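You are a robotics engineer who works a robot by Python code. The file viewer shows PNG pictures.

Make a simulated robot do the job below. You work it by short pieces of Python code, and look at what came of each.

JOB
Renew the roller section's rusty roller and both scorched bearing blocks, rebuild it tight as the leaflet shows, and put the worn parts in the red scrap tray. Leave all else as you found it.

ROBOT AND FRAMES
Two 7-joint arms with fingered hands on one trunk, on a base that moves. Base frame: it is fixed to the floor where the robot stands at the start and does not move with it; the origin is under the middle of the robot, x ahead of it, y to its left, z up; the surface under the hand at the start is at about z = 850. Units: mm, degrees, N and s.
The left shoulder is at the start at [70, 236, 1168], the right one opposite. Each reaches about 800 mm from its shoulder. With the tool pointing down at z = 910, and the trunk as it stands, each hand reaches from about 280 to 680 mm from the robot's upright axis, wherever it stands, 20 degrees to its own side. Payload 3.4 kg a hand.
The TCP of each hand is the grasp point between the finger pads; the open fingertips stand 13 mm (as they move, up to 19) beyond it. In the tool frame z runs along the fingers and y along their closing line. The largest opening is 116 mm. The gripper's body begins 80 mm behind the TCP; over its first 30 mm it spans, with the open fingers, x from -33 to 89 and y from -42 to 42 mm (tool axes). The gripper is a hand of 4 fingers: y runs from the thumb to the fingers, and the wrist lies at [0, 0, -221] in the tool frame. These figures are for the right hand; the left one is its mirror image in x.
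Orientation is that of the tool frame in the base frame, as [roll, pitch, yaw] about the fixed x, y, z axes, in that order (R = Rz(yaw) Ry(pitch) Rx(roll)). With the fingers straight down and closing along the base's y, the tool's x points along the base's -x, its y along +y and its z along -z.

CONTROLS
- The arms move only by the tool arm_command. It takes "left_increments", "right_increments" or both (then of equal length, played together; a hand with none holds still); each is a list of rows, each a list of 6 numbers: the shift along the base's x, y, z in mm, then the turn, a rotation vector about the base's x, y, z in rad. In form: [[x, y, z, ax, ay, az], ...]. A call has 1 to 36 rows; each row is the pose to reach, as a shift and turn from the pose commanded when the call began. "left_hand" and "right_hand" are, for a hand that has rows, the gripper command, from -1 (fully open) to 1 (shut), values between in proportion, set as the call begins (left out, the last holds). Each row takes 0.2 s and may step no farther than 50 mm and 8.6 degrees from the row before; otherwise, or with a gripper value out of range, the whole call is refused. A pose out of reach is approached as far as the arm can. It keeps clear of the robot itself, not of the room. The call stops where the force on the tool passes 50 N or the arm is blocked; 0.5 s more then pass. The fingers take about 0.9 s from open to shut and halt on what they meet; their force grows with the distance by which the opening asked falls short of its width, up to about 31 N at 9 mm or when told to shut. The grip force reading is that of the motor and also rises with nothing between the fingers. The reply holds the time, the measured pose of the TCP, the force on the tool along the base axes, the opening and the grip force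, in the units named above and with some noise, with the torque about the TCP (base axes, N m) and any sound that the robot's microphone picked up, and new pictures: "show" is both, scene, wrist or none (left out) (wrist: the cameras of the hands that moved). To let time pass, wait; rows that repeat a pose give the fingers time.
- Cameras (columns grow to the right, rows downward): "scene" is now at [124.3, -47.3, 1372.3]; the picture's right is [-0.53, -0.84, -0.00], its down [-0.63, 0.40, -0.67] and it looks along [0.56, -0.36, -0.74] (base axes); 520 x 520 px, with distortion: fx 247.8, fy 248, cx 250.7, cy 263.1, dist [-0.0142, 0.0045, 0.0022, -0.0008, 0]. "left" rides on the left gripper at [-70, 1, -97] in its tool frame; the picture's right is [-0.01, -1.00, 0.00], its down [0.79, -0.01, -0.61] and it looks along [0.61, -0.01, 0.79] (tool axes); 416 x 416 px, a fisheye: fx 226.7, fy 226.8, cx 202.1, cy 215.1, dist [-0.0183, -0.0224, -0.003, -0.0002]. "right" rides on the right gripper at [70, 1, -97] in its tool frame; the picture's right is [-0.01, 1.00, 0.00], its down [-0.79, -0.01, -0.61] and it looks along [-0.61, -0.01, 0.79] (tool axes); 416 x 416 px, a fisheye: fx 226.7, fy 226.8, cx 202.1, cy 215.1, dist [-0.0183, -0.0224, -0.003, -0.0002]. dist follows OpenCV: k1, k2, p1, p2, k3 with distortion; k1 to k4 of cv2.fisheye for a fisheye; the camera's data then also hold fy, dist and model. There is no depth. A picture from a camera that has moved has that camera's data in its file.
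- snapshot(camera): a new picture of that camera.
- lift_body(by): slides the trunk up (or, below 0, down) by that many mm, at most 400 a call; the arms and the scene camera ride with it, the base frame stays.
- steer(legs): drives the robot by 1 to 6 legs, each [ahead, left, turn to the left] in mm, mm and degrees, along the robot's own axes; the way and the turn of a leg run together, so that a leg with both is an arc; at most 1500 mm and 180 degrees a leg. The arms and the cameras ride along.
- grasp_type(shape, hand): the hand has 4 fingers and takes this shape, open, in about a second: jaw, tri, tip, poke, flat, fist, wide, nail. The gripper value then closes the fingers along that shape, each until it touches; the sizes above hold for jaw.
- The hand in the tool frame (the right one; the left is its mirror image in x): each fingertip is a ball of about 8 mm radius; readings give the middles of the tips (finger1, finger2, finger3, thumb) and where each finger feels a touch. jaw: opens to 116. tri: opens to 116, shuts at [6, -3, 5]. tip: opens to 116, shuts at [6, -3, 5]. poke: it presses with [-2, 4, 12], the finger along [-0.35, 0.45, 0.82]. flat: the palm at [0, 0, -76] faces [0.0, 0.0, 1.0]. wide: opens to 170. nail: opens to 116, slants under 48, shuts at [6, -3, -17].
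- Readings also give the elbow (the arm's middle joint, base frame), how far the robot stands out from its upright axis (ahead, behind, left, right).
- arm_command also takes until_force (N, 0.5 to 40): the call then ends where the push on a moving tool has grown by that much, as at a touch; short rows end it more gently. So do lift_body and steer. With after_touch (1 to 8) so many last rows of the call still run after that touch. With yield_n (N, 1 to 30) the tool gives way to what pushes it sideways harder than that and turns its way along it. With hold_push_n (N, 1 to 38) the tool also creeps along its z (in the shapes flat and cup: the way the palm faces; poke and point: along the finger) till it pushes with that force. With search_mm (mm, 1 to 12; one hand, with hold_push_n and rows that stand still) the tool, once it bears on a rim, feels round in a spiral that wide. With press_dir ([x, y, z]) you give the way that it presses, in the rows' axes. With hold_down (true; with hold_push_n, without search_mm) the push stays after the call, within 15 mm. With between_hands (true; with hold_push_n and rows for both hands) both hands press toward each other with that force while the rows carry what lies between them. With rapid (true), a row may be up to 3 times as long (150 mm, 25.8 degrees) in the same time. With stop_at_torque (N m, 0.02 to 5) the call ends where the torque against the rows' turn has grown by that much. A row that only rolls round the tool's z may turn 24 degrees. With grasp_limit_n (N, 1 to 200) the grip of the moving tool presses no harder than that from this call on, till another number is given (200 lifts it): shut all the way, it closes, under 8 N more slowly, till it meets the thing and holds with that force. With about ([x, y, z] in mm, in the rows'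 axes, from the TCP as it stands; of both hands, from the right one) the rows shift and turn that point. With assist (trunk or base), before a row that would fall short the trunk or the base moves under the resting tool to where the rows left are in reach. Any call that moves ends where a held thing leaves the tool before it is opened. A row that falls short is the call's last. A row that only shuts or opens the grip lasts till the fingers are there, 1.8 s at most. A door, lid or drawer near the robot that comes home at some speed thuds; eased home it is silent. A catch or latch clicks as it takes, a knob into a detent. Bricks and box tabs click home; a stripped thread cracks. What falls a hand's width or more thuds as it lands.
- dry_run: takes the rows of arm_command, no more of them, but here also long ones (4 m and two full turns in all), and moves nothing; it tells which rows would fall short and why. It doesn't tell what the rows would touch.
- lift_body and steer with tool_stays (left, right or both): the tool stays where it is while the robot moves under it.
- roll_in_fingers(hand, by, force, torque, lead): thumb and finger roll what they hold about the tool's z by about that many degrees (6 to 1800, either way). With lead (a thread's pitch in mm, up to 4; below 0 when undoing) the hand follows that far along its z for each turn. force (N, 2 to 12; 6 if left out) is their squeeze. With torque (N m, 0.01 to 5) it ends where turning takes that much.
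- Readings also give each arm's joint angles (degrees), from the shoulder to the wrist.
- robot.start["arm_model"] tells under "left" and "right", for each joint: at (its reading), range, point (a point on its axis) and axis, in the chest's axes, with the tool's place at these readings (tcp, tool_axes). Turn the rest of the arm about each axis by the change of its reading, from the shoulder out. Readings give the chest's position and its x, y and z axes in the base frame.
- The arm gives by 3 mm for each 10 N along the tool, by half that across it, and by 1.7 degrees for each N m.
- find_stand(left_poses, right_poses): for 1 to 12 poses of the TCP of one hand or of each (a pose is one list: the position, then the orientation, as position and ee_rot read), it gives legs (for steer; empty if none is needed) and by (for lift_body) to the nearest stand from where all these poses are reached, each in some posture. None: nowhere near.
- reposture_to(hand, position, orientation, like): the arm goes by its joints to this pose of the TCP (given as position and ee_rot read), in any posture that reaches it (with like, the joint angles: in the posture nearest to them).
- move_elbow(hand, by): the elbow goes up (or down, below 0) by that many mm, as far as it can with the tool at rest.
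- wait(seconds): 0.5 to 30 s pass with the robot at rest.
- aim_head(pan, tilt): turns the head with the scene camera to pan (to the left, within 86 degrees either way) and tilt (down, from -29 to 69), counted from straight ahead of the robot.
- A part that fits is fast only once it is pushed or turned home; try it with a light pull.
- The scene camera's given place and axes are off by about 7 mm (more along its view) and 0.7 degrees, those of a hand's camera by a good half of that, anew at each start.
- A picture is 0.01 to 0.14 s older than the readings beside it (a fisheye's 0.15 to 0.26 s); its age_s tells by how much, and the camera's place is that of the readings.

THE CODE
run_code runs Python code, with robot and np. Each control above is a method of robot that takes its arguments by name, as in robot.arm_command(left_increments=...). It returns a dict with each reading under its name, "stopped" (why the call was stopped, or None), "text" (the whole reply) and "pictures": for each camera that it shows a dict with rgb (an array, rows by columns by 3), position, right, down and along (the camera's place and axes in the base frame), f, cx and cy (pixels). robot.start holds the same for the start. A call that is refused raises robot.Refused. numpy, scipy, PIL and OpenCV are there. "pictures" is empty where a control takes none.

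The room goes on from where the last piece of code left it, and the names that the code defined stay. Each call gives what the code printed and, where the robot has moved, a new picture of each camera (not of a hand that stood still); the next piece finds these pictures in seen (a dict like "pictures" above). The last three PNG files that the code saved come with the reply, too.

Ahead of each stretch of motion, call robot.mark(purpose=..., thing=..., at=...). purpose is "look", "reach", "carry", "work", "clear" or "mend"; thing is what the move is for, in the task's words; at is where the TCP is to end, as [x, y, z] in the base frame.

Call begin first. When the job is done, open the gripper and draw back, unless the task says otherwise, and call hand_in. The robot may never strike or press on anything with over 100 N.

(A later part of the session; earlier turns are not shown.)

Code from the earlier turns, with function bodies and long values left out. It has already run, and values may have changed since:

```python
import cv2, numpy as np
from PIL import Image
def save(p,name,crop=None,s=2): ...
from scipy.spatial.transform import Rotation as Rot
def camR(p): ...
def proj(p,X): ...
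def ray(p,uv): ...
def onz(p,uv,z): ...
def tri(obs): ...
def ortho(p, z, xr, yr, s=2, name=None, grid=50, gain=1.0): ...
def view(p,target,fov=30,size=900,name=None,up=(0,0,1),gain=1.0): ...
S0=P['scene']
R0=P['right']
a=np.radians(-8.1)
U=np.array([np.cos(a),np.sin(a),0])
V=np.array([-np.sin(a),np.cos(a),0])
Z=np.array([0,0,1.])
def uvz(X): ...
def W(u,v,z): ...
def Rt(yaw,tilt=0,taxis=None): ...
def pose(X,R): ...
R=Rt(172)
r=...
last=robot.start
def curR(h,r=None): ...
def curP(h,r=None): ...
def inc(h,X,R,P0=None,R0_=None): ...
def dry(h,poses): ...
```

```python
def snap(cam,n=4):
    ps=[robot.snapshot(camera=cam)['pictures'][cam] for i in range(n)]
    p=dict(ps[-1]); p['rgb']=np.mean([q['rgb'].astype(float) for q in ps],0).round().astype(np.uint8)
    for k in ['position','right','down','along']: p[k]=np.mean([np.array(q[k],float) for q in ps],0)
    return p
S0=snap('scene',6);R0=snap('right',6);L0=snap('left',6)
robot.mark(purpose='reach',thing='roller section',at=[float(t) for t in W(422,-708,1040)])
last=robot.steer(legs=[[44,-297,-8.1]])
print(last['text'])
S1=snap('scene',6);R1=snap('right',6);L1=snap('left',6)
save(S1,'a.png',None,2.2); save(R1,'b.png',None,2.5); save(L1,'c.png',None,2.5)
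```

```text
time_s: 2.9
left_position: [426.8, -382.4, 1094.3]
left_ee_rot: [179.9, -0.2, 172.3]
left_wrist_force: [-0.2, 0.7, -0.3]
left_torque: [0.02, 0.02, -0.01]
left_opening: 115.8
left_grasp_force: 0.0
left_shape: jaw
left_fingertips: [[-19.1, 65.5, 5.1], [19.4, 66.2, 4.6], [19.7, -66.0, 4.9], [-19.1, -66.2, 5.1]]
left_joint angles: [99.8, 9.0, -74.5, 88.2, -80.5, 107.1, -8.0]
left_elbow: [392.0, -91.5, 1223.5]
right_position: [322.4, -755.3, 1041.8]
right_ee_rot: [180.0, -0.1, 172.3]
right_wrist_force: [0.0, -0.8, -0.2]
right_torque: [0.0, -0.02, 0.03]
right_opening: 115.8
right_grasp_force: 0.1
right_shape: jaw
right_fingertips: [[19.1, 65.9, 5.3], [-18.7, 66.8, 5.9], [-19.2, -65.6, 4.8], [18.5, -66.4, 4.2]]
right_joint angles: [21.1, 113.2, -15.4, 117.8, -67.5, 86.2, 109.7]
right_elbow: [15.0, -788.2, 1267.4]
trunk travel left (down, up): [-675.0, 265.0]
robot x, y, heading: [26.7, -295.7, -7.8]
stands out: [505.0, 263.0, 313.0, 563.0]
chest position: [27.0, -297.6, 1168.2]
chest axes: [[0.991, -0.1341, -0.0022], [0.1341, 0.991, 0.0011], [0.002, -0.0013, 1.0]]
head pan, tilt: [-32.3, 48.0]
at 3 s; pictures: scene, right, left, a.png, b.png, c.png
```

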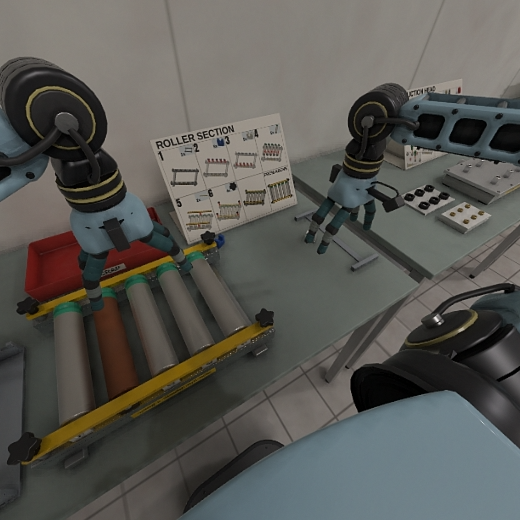

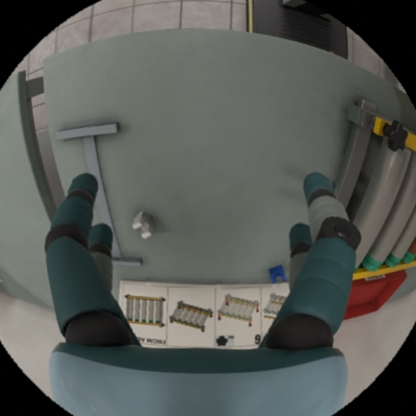

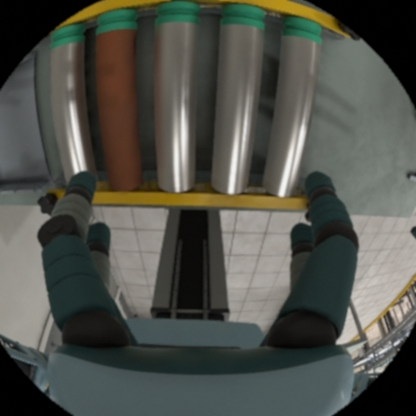

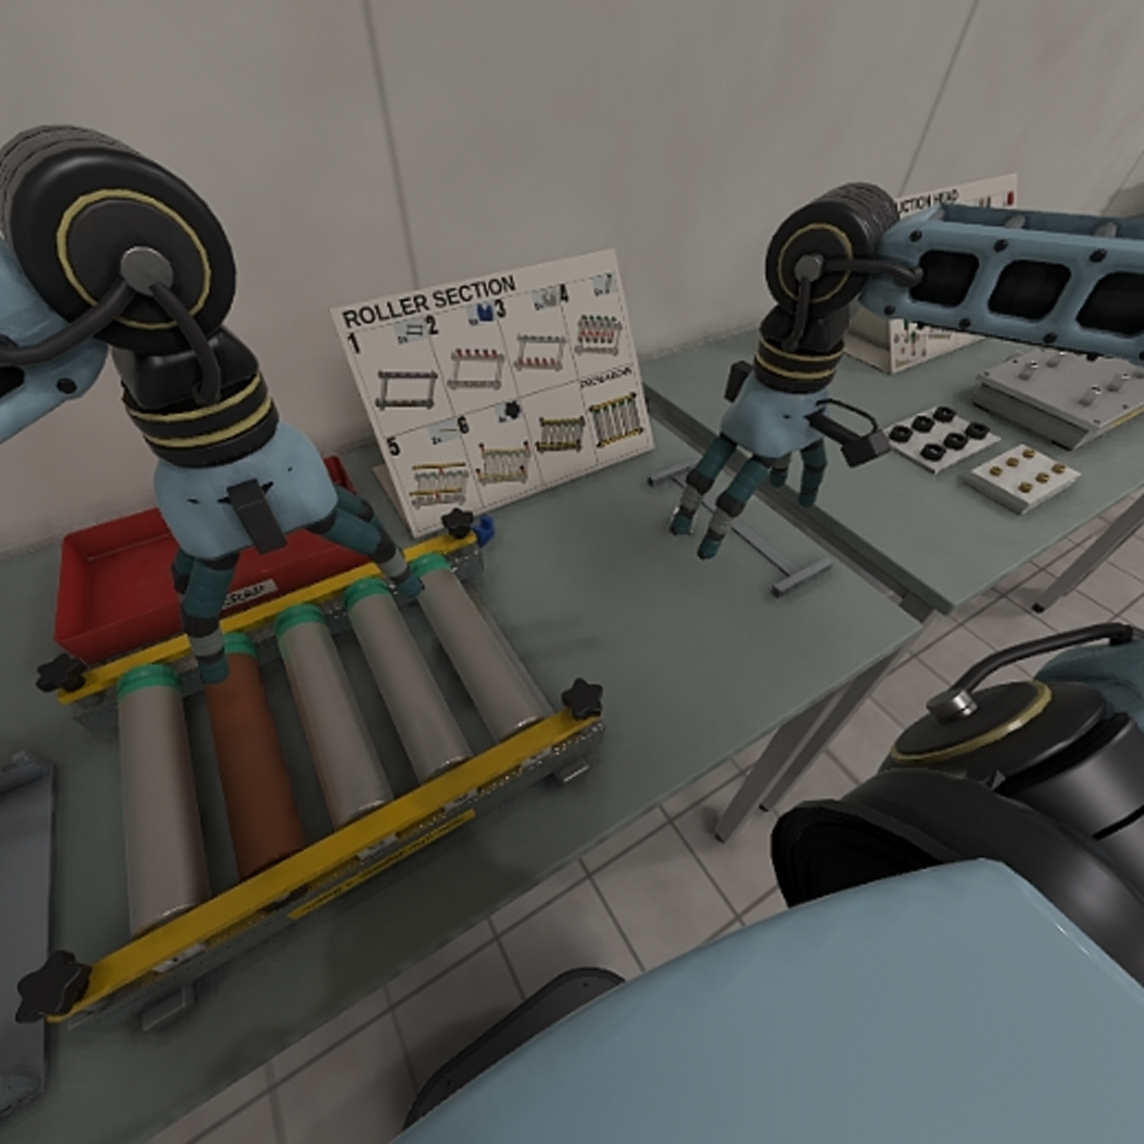

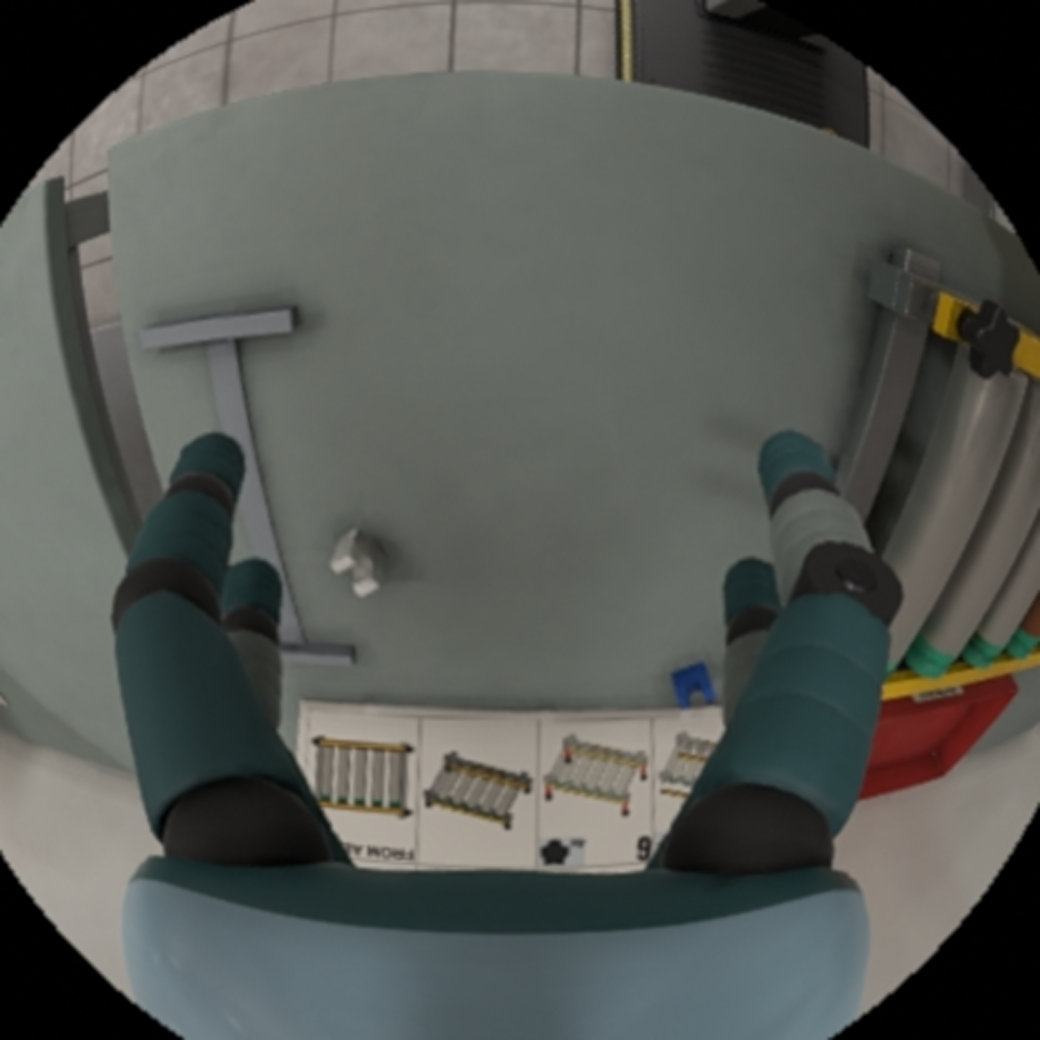

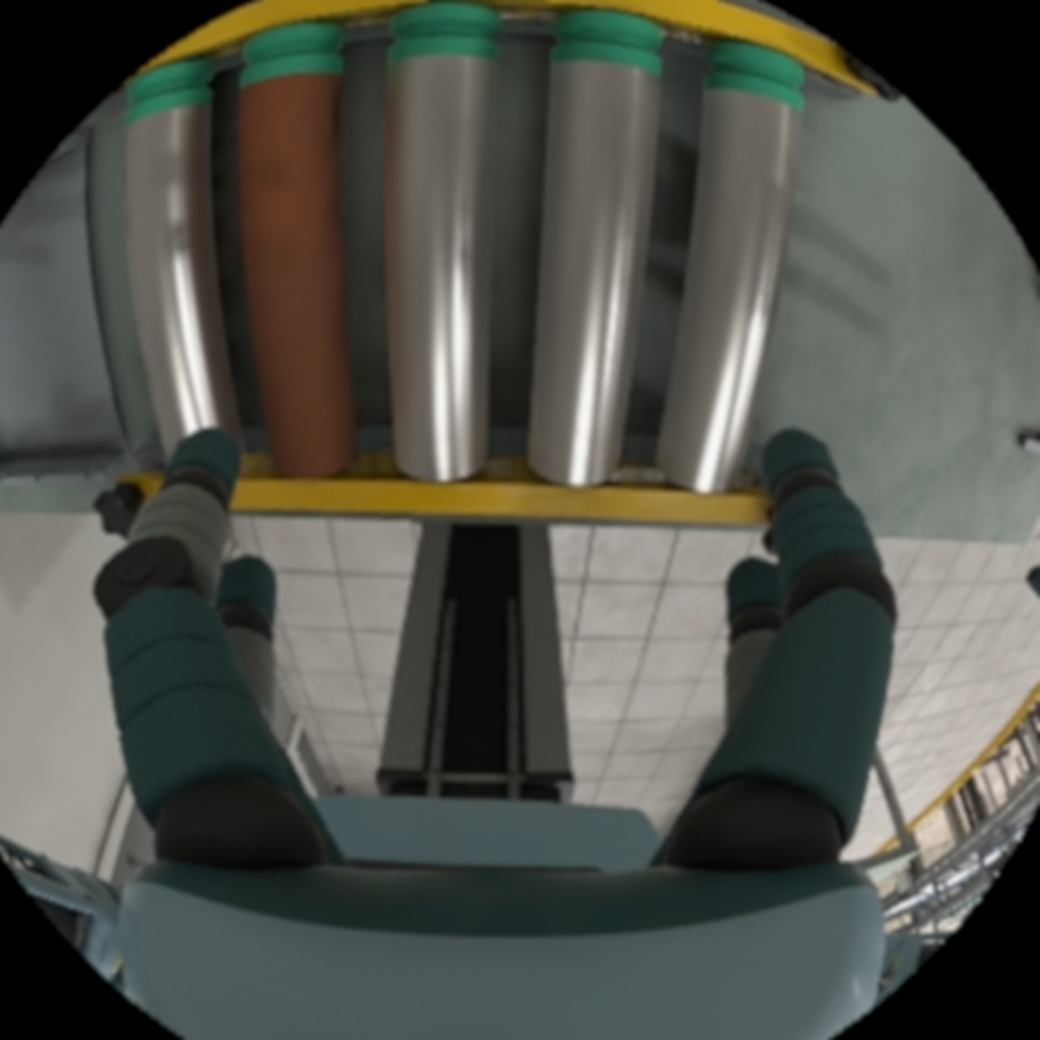

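```python
Xw=onz(R1,(357/2.5,563/2.5),868); Xb=onz(R1,(693/2.5,685/2.5),868); print(Xw,uvz(Xw),Xb,uvz(Xb))
save(S1,'a.png',(145,108,305,250),7)
im=np.hstack([view(R1,Xw,16,600,gain=1.3),view(R1,Xb,16,600,gain=1.3)])
im2=np.hstack([view(S1,Xw,12,600,gain=1.6),view(S1,Xb,12,600,gain=1.6)])
Image.fromarray(np.vstack([im,im2])).save('b.png')
view(R1,W(730,-700,900),55,1100,'c.png',gain=1.2)
```

```text
[ 464.72919911 -871.90868097  868.        ] [ 582.9 -797.7  868. ] [ 630.04038414 -645.20020754  868.        ] [ 714.7 -550.   868. ]
at 3 s; pictures: a.png, b.png, c.png
```

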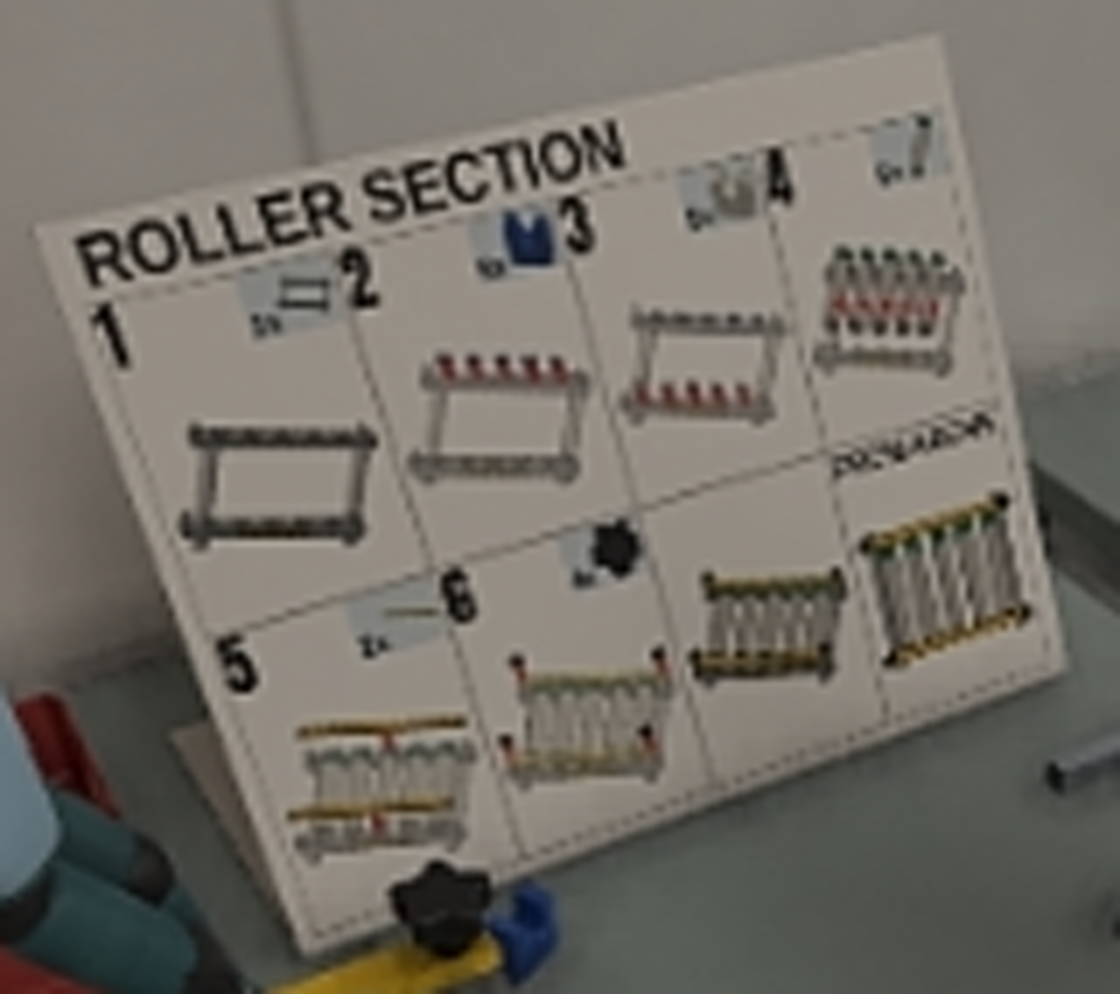

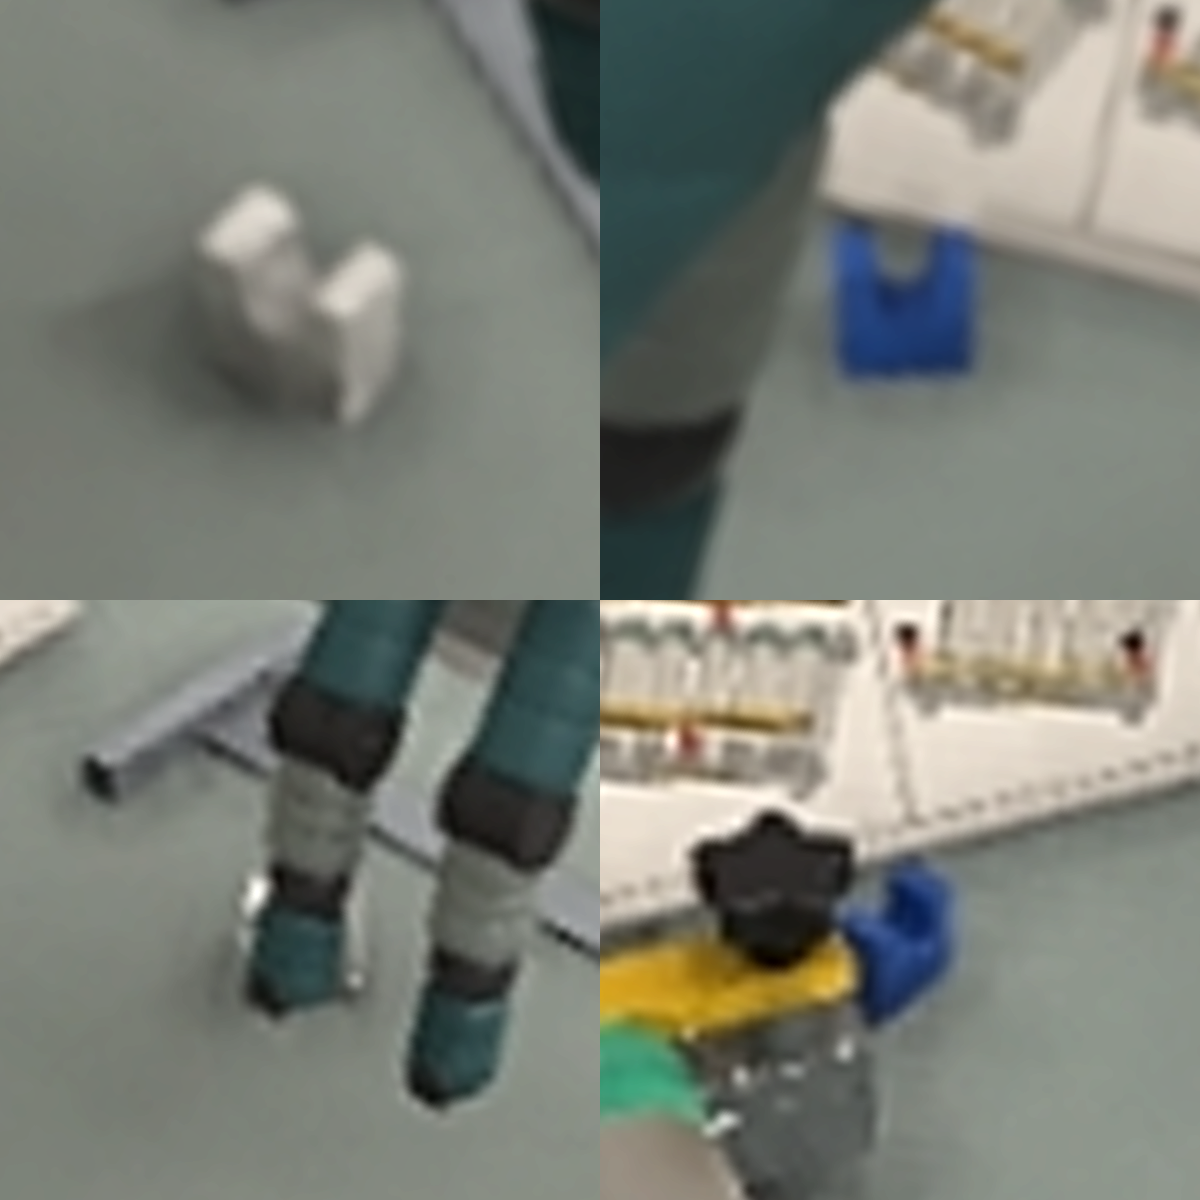

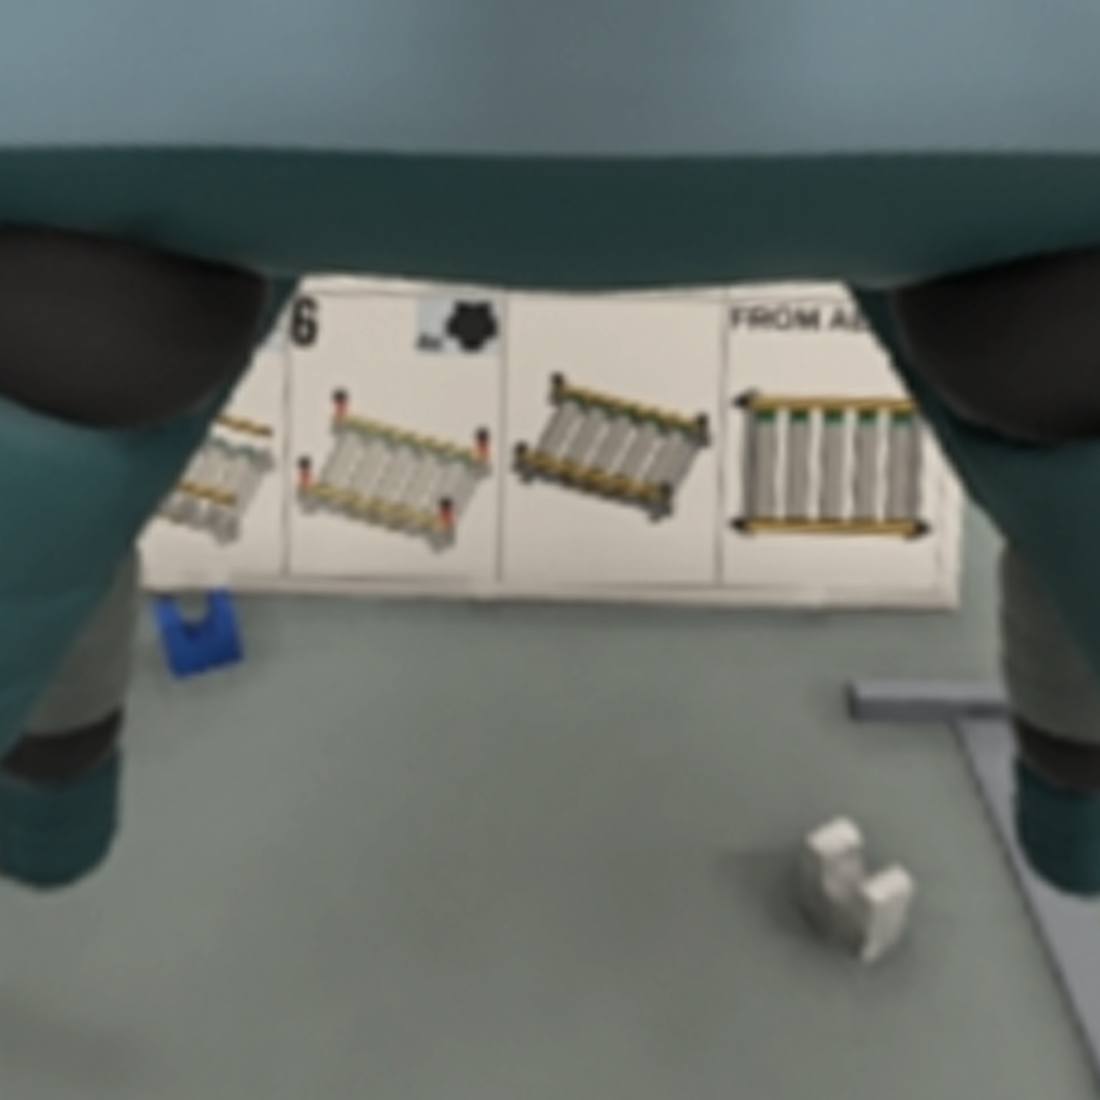

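```python
def crop(p,X,half=24,s=6,gain=1.5,marks=None,label=''):
    c=proj(p,X)[0] if len(X)==3 else np.array(X,float)
    x0=int(round(c[0]))-half; y0=int(round(c[1]))-half
    pad=np.pad(p['rgb'],((200,200),(200,200),(0,0)))
    if x0<-150 or y0<-150 or x0>550 or y0>550: return np.zeros((2*half*s,2*half*s,3),np.uint8)
    im=pad[y0+200:y0+200+2*half,x0+200:x0+200+2*half]
    im=cv2.resize(np.clip(255*(im/255.*gain)**0.85,0,255).astype(np.uint8),None,fx=s,fy=s,interpolation=cv2.INTER_CUBIC)
    if marks is not None:
        for m in proj(p,marks):
            cv2.circle(im,(int(round((m[0]-x0+.5)*s-.5)),int(round((m[1]-y0+.5)*s-.5))),1,(255,0,255),-1)
    for t in range(0,2*half):
        if (x0+t)%10==0: cv2.line(im,(int((t+.5)*s),0),(int((t+.5)*s),6),(255,255,0),1); cv2.putText(im,str(x0+t),(int((t+.5)*s)-12,18),0,0.35,(255,255,0),1)
        if (y0+t)%10==0: cv2.line(im,(0,int((t+.5)*s)),(6,int((t+.5)*s)),(255,255,0),1); cv2.putText(im,str(y0+t),(8,int((t+.5)*s)+4),0,0.35,(255,255,0),1)
    cv2.putText(im,label,(im.shape[1]-90,im.shape[0]-8),0,0.45,(0,255,255),1)
    return im
def mosaic(ims,cols,name):
    ims=list(ims)
    while len(ims)%cols: ims.append(np.zeros_like(ims[0]))
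    Image.fromarray(np.vstack([np.hstack(ims[i:i+cols]) for i in range(0,len(ims),cols)])).save(name)
K={'NL':W(388,-88,950),'NR':W(386,-492,950),'FL':W(656,-92,950),'FR':W(654,-495,950)}
V_={'S0':S0,'S1':S1,'R0':R0,'R1':R1,'L0':L0,'L1':L1}
lst=[('NL','S0'),('NL','S1'),('NL','R0'),('NL','L0'),('NL','L1'),('NR','S0'),('NR','S1'),('NR','R0'),('NR','R1'),('FL','S0'),('FL','S1'),('FR','S0'),('FR','S1'),('FR','L1')]
mosaic([crop(V_[v],K[k],24,6,label=k+' '+v,marks=[K[k]]) for k,v in lst],4,'a.png')
```

```text
at 3 s; pictures: a.png
```

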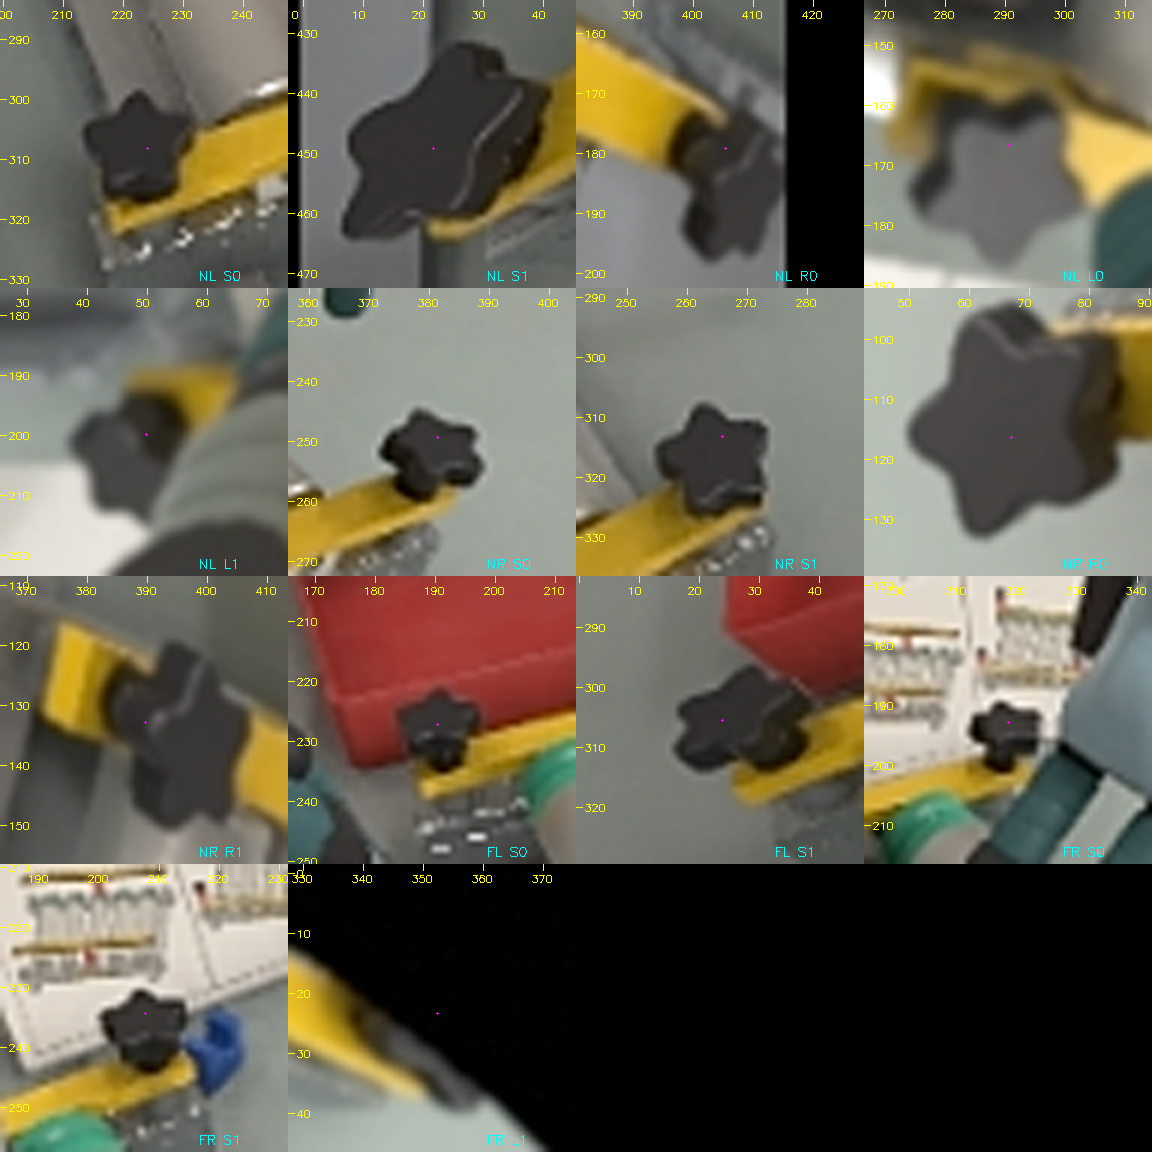

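```python
def tipsW(h,r): return curP(h,r)+curR(h,r).apply(np.array(r[h+'_fingertips']))
def sphere_outline(p,C,rad=8,n=36):
    a=C-p['position']; d=np.linalg.norm(a); a=a/d; e1=np.cross(a,[0.3,0.2,1]); e1/=np.linalg.norm(e1); e2=np.cross(a,e1)
    t=np.linspace(0,2*np.pi,n,endpoint=False); return C+rad*(np.outer(np.cos(t),e1)+np.outer(np.sin(t),e2))
ims=[]
for h,p in [('right',R1),('left',L1)]:
    for T in tipsW(h,last): ims.append(crop(p,T,24,6,marks=sphere_outline(p,T),label=h))
for h in ['right','left']:
    for T in tipsW(h,last): ims.append(crop(S1,T,12,12,marks=sphere_outline(S1,T),label='S '+h))
mosaic(ims,4,'a.png')
for h,p in [('right',R1),('left',L1),('right',S1),('left',S1)]: print(h,proj(p,tipsW(h,last)).round(1).tolist())
```

```text
right [[320.3, 173.4], [305.9, 225.0], [101.3, 228.5], [83.3, 177.5]]
left [[83.7, 176.6], [98.6, 230.3], [304.2, 231.7], [321.5, 178.5]]
right [[323.9, 247.5], [310.4, 236.8], [355.4, 214.9], [369.5, 223.7]]
left [[89.4, 283.8], [93.3, 303.1], [185.8, 264.0], [176.7, 249.0]]
at 3 s; pictures: a.png
```

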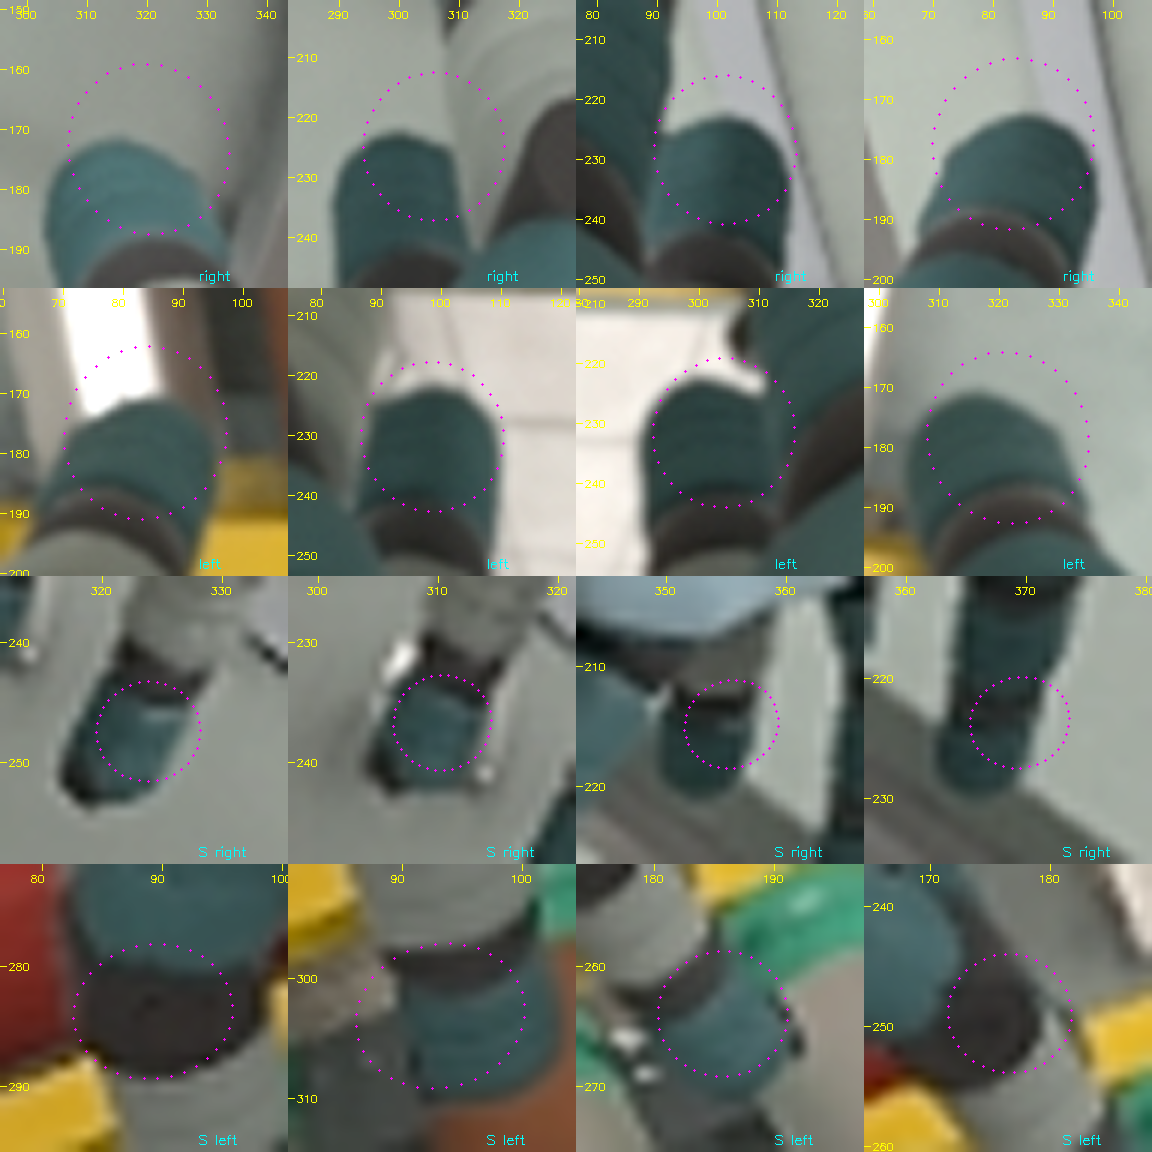

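```python
from scipy.optimize import least_squares
for n,p in V_.items(): p['cam']={'S':'scene','R':'right','L':'left'}[n[0]]
CAL={c:np.zeros(6) for c in ['scene','right','left']}
def cor(p,c=None):
    c=CAL[p['cam']] if c is None else c
    M=camR(p); u,s,vt=np.linalg.svd(M); M=u@vt
    q=dict(p); q['position']=np.array(p['position'])+c[:3]@M
    M2=Rot.from_rotvec(np.radians(c[3:])).as_matrix().T@M
    q['right'],q['down'],q['along']=M2; return q
OBS=[('kNL','S0',(222.8,307),.6),('kNL','S1',(21,447.7),1),('kNL','L0',(290.2,173.3),.6),('kNL','R0',(410.5,186),1.5),('kNL','L1',(46,205.5),1.5),
('kNR','S0',(381,250.5),.6),('kNR','S1',(265,315.8),.6),('kNR','R0',(66,114),.6),('kNR','R1',(399,137.5),1),
('kFL','S0',(190,225.5),.6),('kFL','S1',(24,305),.7),('kFR','S0',(318,192.5),.6),('kFR','S1',(207.5,234.5),.6)]
PTS={'k'+k:v.copy() for k,v in K.items()}
def BA(extra=None,verbose=True):
    names=sorted(set(o[0] for o in OBS)); cams=list(CAL)
    x0=np.r_[np.concatenate([CAL[c] for c in cams]),np.concatenate([PTS[n] for n in names])]
    def res(x):
        cal={c:x[6*i:6*i+6] for i,c in enumerate(cams)}; pts={n:x[18+3*i:21+3*i] for i,n in enumerate(names)}
        pc={v:cor(V_[v],cal[V_[v]['cam']]) for v in set(o[1] for o in OBS)}
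        r=[(proj(pc[v],pts[n])[0]-uv)/s for n,v,uv,s in OBS]
        r+= [cal['scene']/[4,4,6,.45,.45,.45],cal['right']/[2.2,2.2,3,.25,.25,.25],cal['left']/[2.2,2.2,3,.25,.25,.25]]
        if extra: r.append(np.array(extra(pts,cal)))
        return np.concatenate(r)
    s=least_squares(res,x0,loss='soft_l1',f_scale=2)
    for i,c in enumerate(cams): CAL[c]=s.x[6*i:6*i+6]
    for i,n in enumerate(names): PTS[n]=s.x[18+3*i:21+3*i]
    sd=np.sqrt(np.diag(np.linalg.inv(s.jac.T@s.jac)))
    if verbose:
        for c in cams: print(c,CAL[c].round(2))
        for i,n in enumerate(names): print(n,PTS[n].round(1),uvz(PTS[n]),sd[18+3*i:21+3*i].round(1))
        r=res(s.x); print('big res',[(o[0],o[1],(r[2*i:2*i+2]*o[3]).round(1).tolist()) for i,o in enumerate(OBS) if np.abs(r[2*i:2*i+2]).max()>1.5])
def ex(p,cal):
    ks=[p['k'+k] for k in ['NL','NR','FL','FR']]
    d=ks[0]-ks[1]-(ks[2]-ks[3]); a=ks[0]-ks[1]; b=ks[2]-ks[0]
    return [(k[2]-ks[0][2])/.3 for k in ks[1:]]+list(d[:2]/.5)+[a@b/np.linalg.norm(a)/.5]
BA(ex)
print(np.linalg.norm(PTS['kNL']-PTS['kNR']),np.linalg.norm(PTS['kNL']-PTS['kFL']))
```

```text
scene [ 0.5  -4.13 -9.41 -0.1  -0.04  0.1 ]
right [ 0.34 -2.62 -0.4   0.08  0.17 -0.3 ]
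left [ 0.53 -1.62 -1.51  0.09  0.04 -0.07]
kFL [ 636.7 -182.   960.7] [656.  -90.5 960.7] [3.  2.4 2.3]
kFR [ 572.7 -577.1  960.7] [ 648.3 -490.6  960.7] [3.  2.3 2.3]
kNL [ 370.9 -138.9  960.7] [386.8 -85.2 960.7] [2.1 2.  2.3]
kNR [ 306.9 -533.8  960.7] [ 379.1 -485.3  960.7] [2.1 2.  2.3]
big res [('kNR', 'R1', [0.4, -1.8])]
400.09819501416456 269.25195022578214
at 3 s; pictures: none, as the robot has not moved
```

```python
a=np.radians(-9.2); U=np.array([np.cos(a),np.sin(a),0]); V=np.array([-np.sin(a),np.cos(a),0])
print({k:uvz(v) for k,v in PTS.items()})
robot.mark(purpose='look',thing='roller section',at=[float(t) for t in curP('right')])
last=robot.aim_head(pan=-5,tilt=52)
robot.mark(purpose='reach',thing='star knobs',at=[float(t) for t in PTS['kNR']])
last=robot.grasp_type(shape='tip',hand='right')
last=robot.grasp_type(shape='tip',hand='left')
print(last['text'])
def take(name,cam,n=4):
    p=snap(cam,n); p['cam']=cam; V_[name]=p; return p
S2=take('S2','scene');R2=take('R2','right');L2=take('L2','left')
save(S2,'a.png',None,2.2)
```

```text
{'kNL': array([388.4, -77.8, 960.7]), 'kNR': array([ 388.3, -477.9,  960.7]), 'kFL': array([657.6, -77.9, 960.7]), 'kFR': array([ 657.6, -478.1,  960.7])}
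time_s: 6.0
left_position: [426.8, -382.6, 1094.3]
left_ee_rot: [179.9, -0.2, 172.3]
left_wrist_force: [0.1, 0.0, 0.4]
left_torque: [0.06, 0.03, -0.02]
left_opening: 115.8
left_grasp_force: 0.0
left_shape: tip
left_fingertips: [[-19.1, 65.5, 5.1], [19.4, 66.2, 4.6], [19.7, -66.0, 4.9], [-19.1, -66.2, 5.1]]
left_joint angles: [99.8, 8.9, -74.5, 88.2, -80.5, 107.1, -8.0]
left_elbow: [397.5, -94.5, 1223.9]
right_position: [323.4, -754.3, 1040.3]
right_ee_rot: [180.0, -0.1, 172.3]
right_wrist_force: [0.5, 0.0, 1.0]
right_torque: [-0.01, 0.0, 0.01]
right_opening: 115.8
right_grasp_force: 0.0
right_shape: tip
right_fingertips: [[19.1, 65.9, 5.3], [-18.7, 66.8, 5.9], [-19.2, -65.6, 4.8], [18.5, -66.4, 4.2]]
right_joint angles: [21.0, 113.2, -15.3, 117.8, -67.6, 86.2, 109.7]
right_elbow: [15.0, -788.2, 1267.4]
trunk travel left (down, up): [-675.0, 265.0]
robot x, y, heading: [26.7, -295.7, -7.8]
stands out: [505.0, 263.0, 313.0, 564.0]
chest position: [26.6, -297.6, 1168.4]
chest axes: [[0.991, -0.134, -0.0022], [0.134, 0.991, 0.0016], [0.002, -0.0019, 1.0]]
head pan, tilt: [-5.1, 52.0]
at 6 s; pictures: scene, a.png
```

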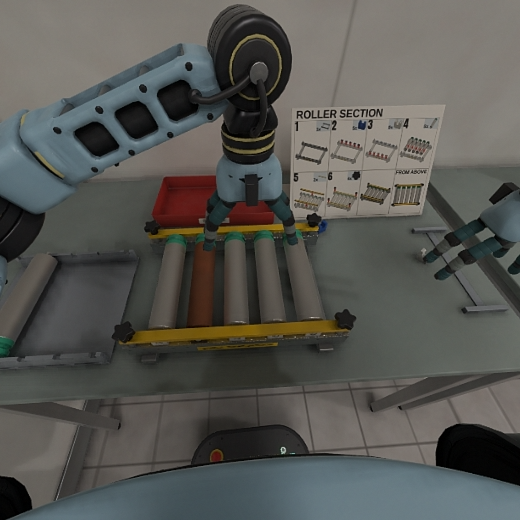

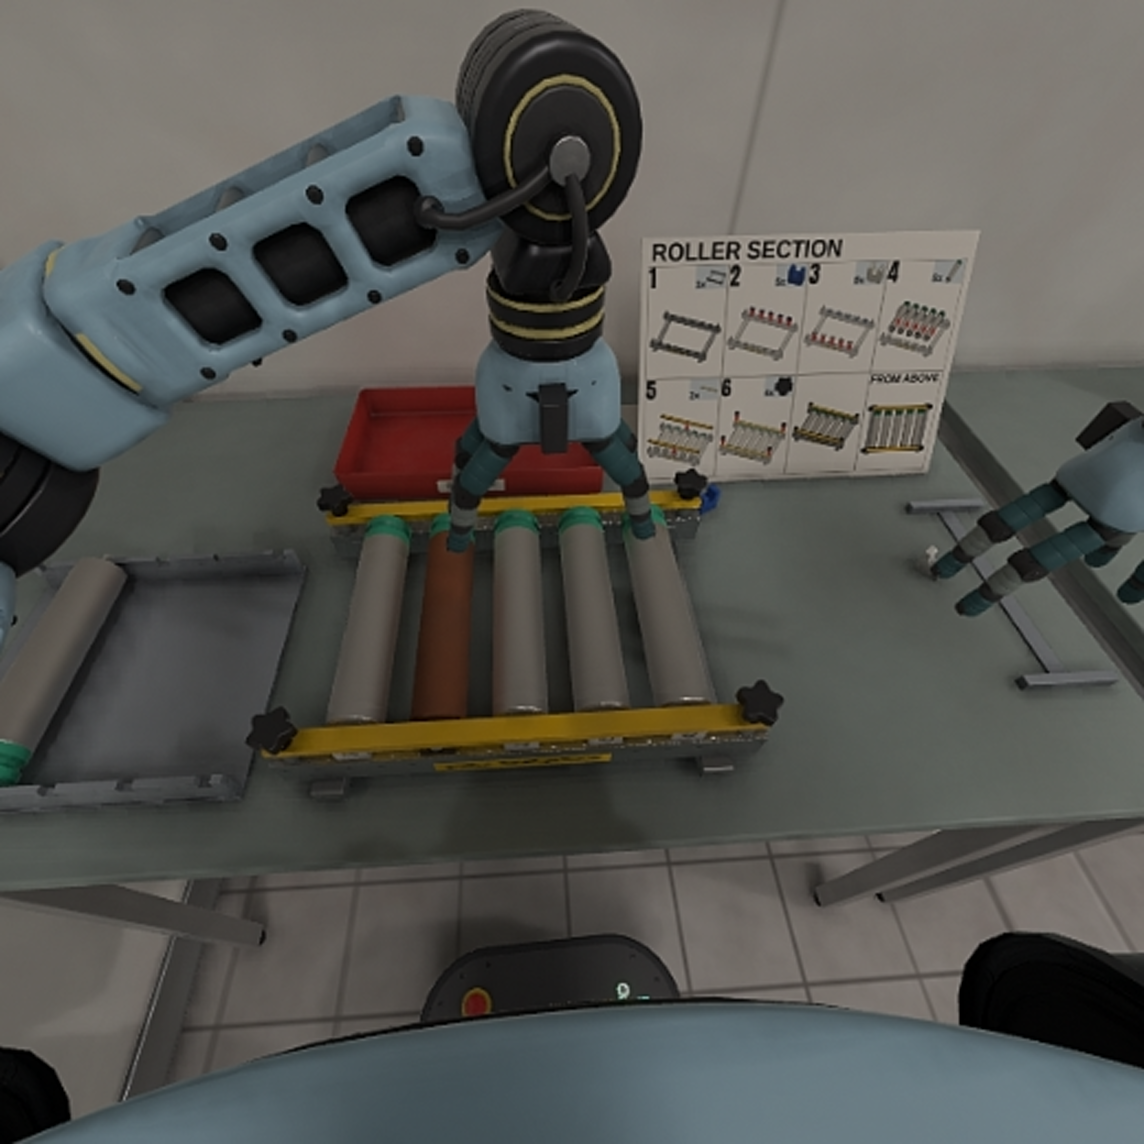

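```python
im=S2['rgb'].astype(float)
save(np.clip(im*1.8,0,255).astype(np.uint8),'a.png',(105,300,365,375),5)
save(np.clip(im*1.8,0,255).astype(np.uint8),'b.png',(135,200,335,265),6)
mosaic([crop(cor(S2),PTS['k'+k],16,9,label=k,marks=[PTS['k'+k]]) for k in K],4,'c.png')
print(proj(cor(S2),[PTS['k'+k] for k in K]))
```

```text
[[121.4859474  331.34444949]
 [345.52342472 317.56670934]
 [150.00211395 224.89596577]
 [313.21788948 217.33117416]]
at 6 s; pictures: a.png, b.png, c.png
```

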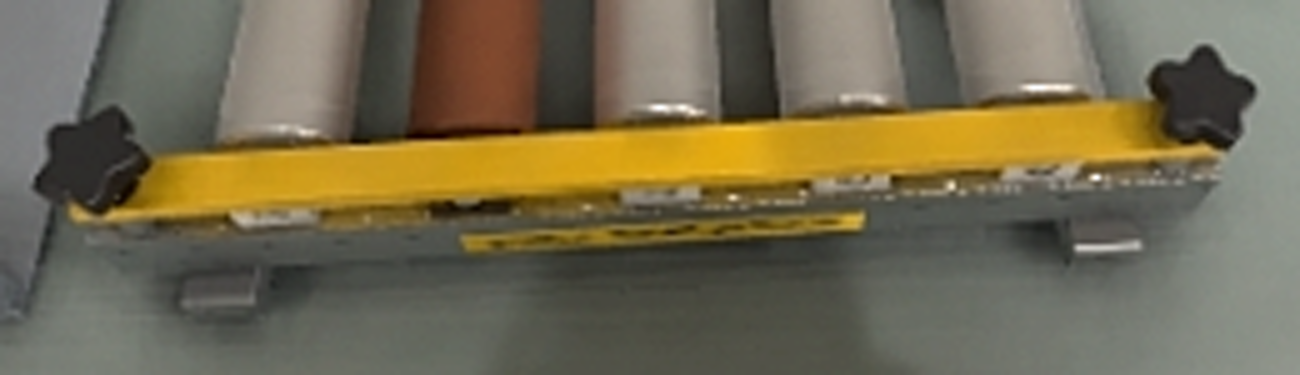

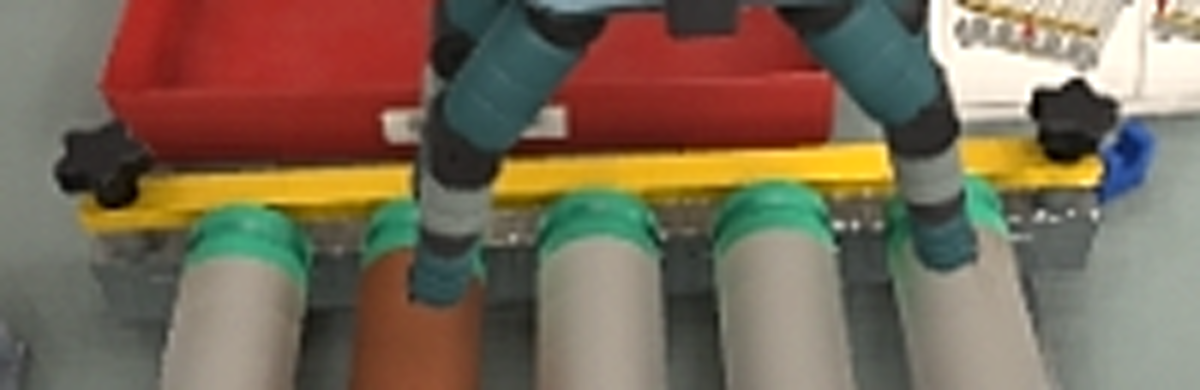

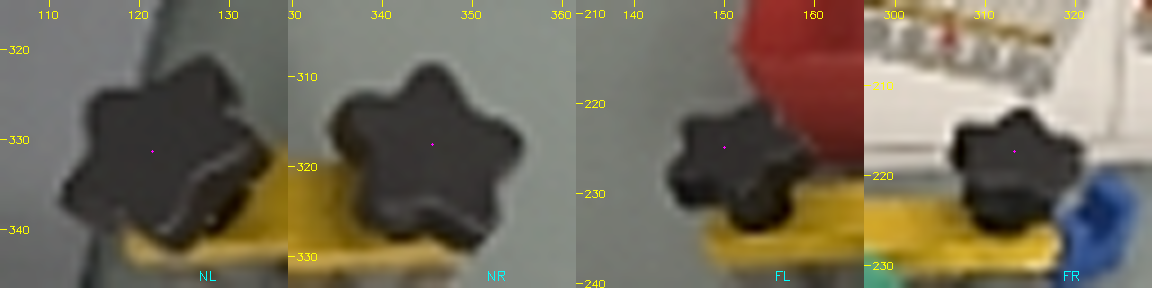

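```python
OBS+=[('kNL','S2',(121.8,331),.6),('kNR','S2',(345.3,318),.6),('kFL','S2',(151,224.8),.6),('kFR','S2',(313.4,217.5),.6)]
BA(ex)
from scipy.spatial.transform import Slerp
AM=robot.start['arm_model']
def fk(h,q,r=None):
    r=r or last; m=AM[h]; Rm=np.eye(3); t=np.zeros(3); pts=[]
    for i in range(7):
        ax=np.array(m['axis'][i]); ax=ax/np.linalg.norm(ax); p=np.array(m['point'][i])
        pts.append(Rm@p+t)
        Ri=Rot.from_rotvec(ax*np.radians(q[i]-m['at'][i])).as_matrix()
        t=t+Rm@(p-Ri@p); Rm=Rm@Ri
    C=np.array(r['chest axes']).T; c=np.array(r['chest position'])
    return c+C@(Rm@np.array(m['tcp'])+t), Rot.from_matrix(C@Rm@np.array(m['tool_axes']).T), [c+C@p for p in pts]
def ik(h,X,R,q0=None,r=None,w=0.02):
    r=r or last; q0=np.array(r[h+'_joint angles'] if q0 is None else q0,float); rg=np.array(AM[h]['range'])
    def f(q):
        p,Rq,_=fk(h,q,r); return np.r_[p-X,(Rq*R.inv()).as_rotvec()*300,w*(q-q0)]
    s=least_squares(f,np.clip(q0,rg[:,0]+.1,rg[:,1]-.1),bounds=(rg[:,0],rg[:,1]))
    return s.x.round(1),round(float(np.linalg.norm(s.fun[:6])),1)
for h in ['left','right']: print(fk(h,last[h+'_joint angles'])[0],curP(h))
YAW=170.8
rl=dict(last); rl['chest position']=list(np.array(last['chest position'])-[0,0,90])
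for h,k in [('left','NL'),('right','NR'),('left','FL'),('right','FR')]:
    print(h,k,ik(h,PTS['k'+k]+[0,0,140],Rt(YAW)),ik(h,PTS['k'+k],Rt(YAW),r=rl))
    print(dry(h,[(PTS['k'+k]+[0,0,140],Rt(YAW)),(PTS['k'+k]+[0,0,90],Rt(YAW))]).split('\n')[0])
```

```text
scene [ 0.11 -4.47 -9.19 -0.08 -0.02  0.09]
right [ 0.42 -2.34 -0.11  0.07  0.16 -0.28]
left [ 0.7  -2.13 -1.96  0.12  0.05 -0.07]
kFL [ 637.7 -182.7  960.6] [658.8 -78.4 960.6] [2.2 2.  2.3]
kFR [ 573.4 -577.3  960.7] [ 658.3 -478.2  960.7] [2.2 1.9 2.3]
kNL [ 371.8 -139.1  960.7] [389.2 -77.9 960.7] [1.5 1.7 2.3]
kNR [ 307.3 -533.7  960.6] [ 388.7 -477.7  960.6] [1.6 1.6 2.3]
big res [('kNR', 'R1', [0.5, -1.9])]
[ 423.79241638 -380.60642583 1095.16415454] [ 426.8 -382.6 1094.3]
[ 320.24398828 -752.27381854 1041.9885802 ] [ 323.4 -754.3 1040.3]
left NL (array([ 96.1,  60.6, -63.4, 129.7, -66. , 111.9, -16.9]), 0.0) (array([ 92.4,  64.4, -69.4, 134.8, -72.8, 105.2, -18.6]), 0.0)
every row is in reach
right NR (array([  1.7, 142.4,  25.8, 131.8, -34.4,  72. , 135.8]), 0.0) (array([ -4.2, 141.4,  24.2, 137. , -41.8,  63.8, 140.3]), 0.0)
every row is in reach
left FL (array([102.2,  21.9, -80.8,  50.5, -89.9, 107.8, -61.9]), 0.0) (array([ 97. ,  25.3, -81.7,  57. , -90.8, 102.9, -59.4]), 0.0)
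every row is in reach
right FR (array([-66. , 147. ,  78.1,  67.5, -72.3,  96.6, 125.3]), 21.1) (array([-66. , 147. ,  69.5,  70.4, -69.1,  88.6, 125.4]), 16.5)
every row is in reach
at 6 s; pictures: scene
```

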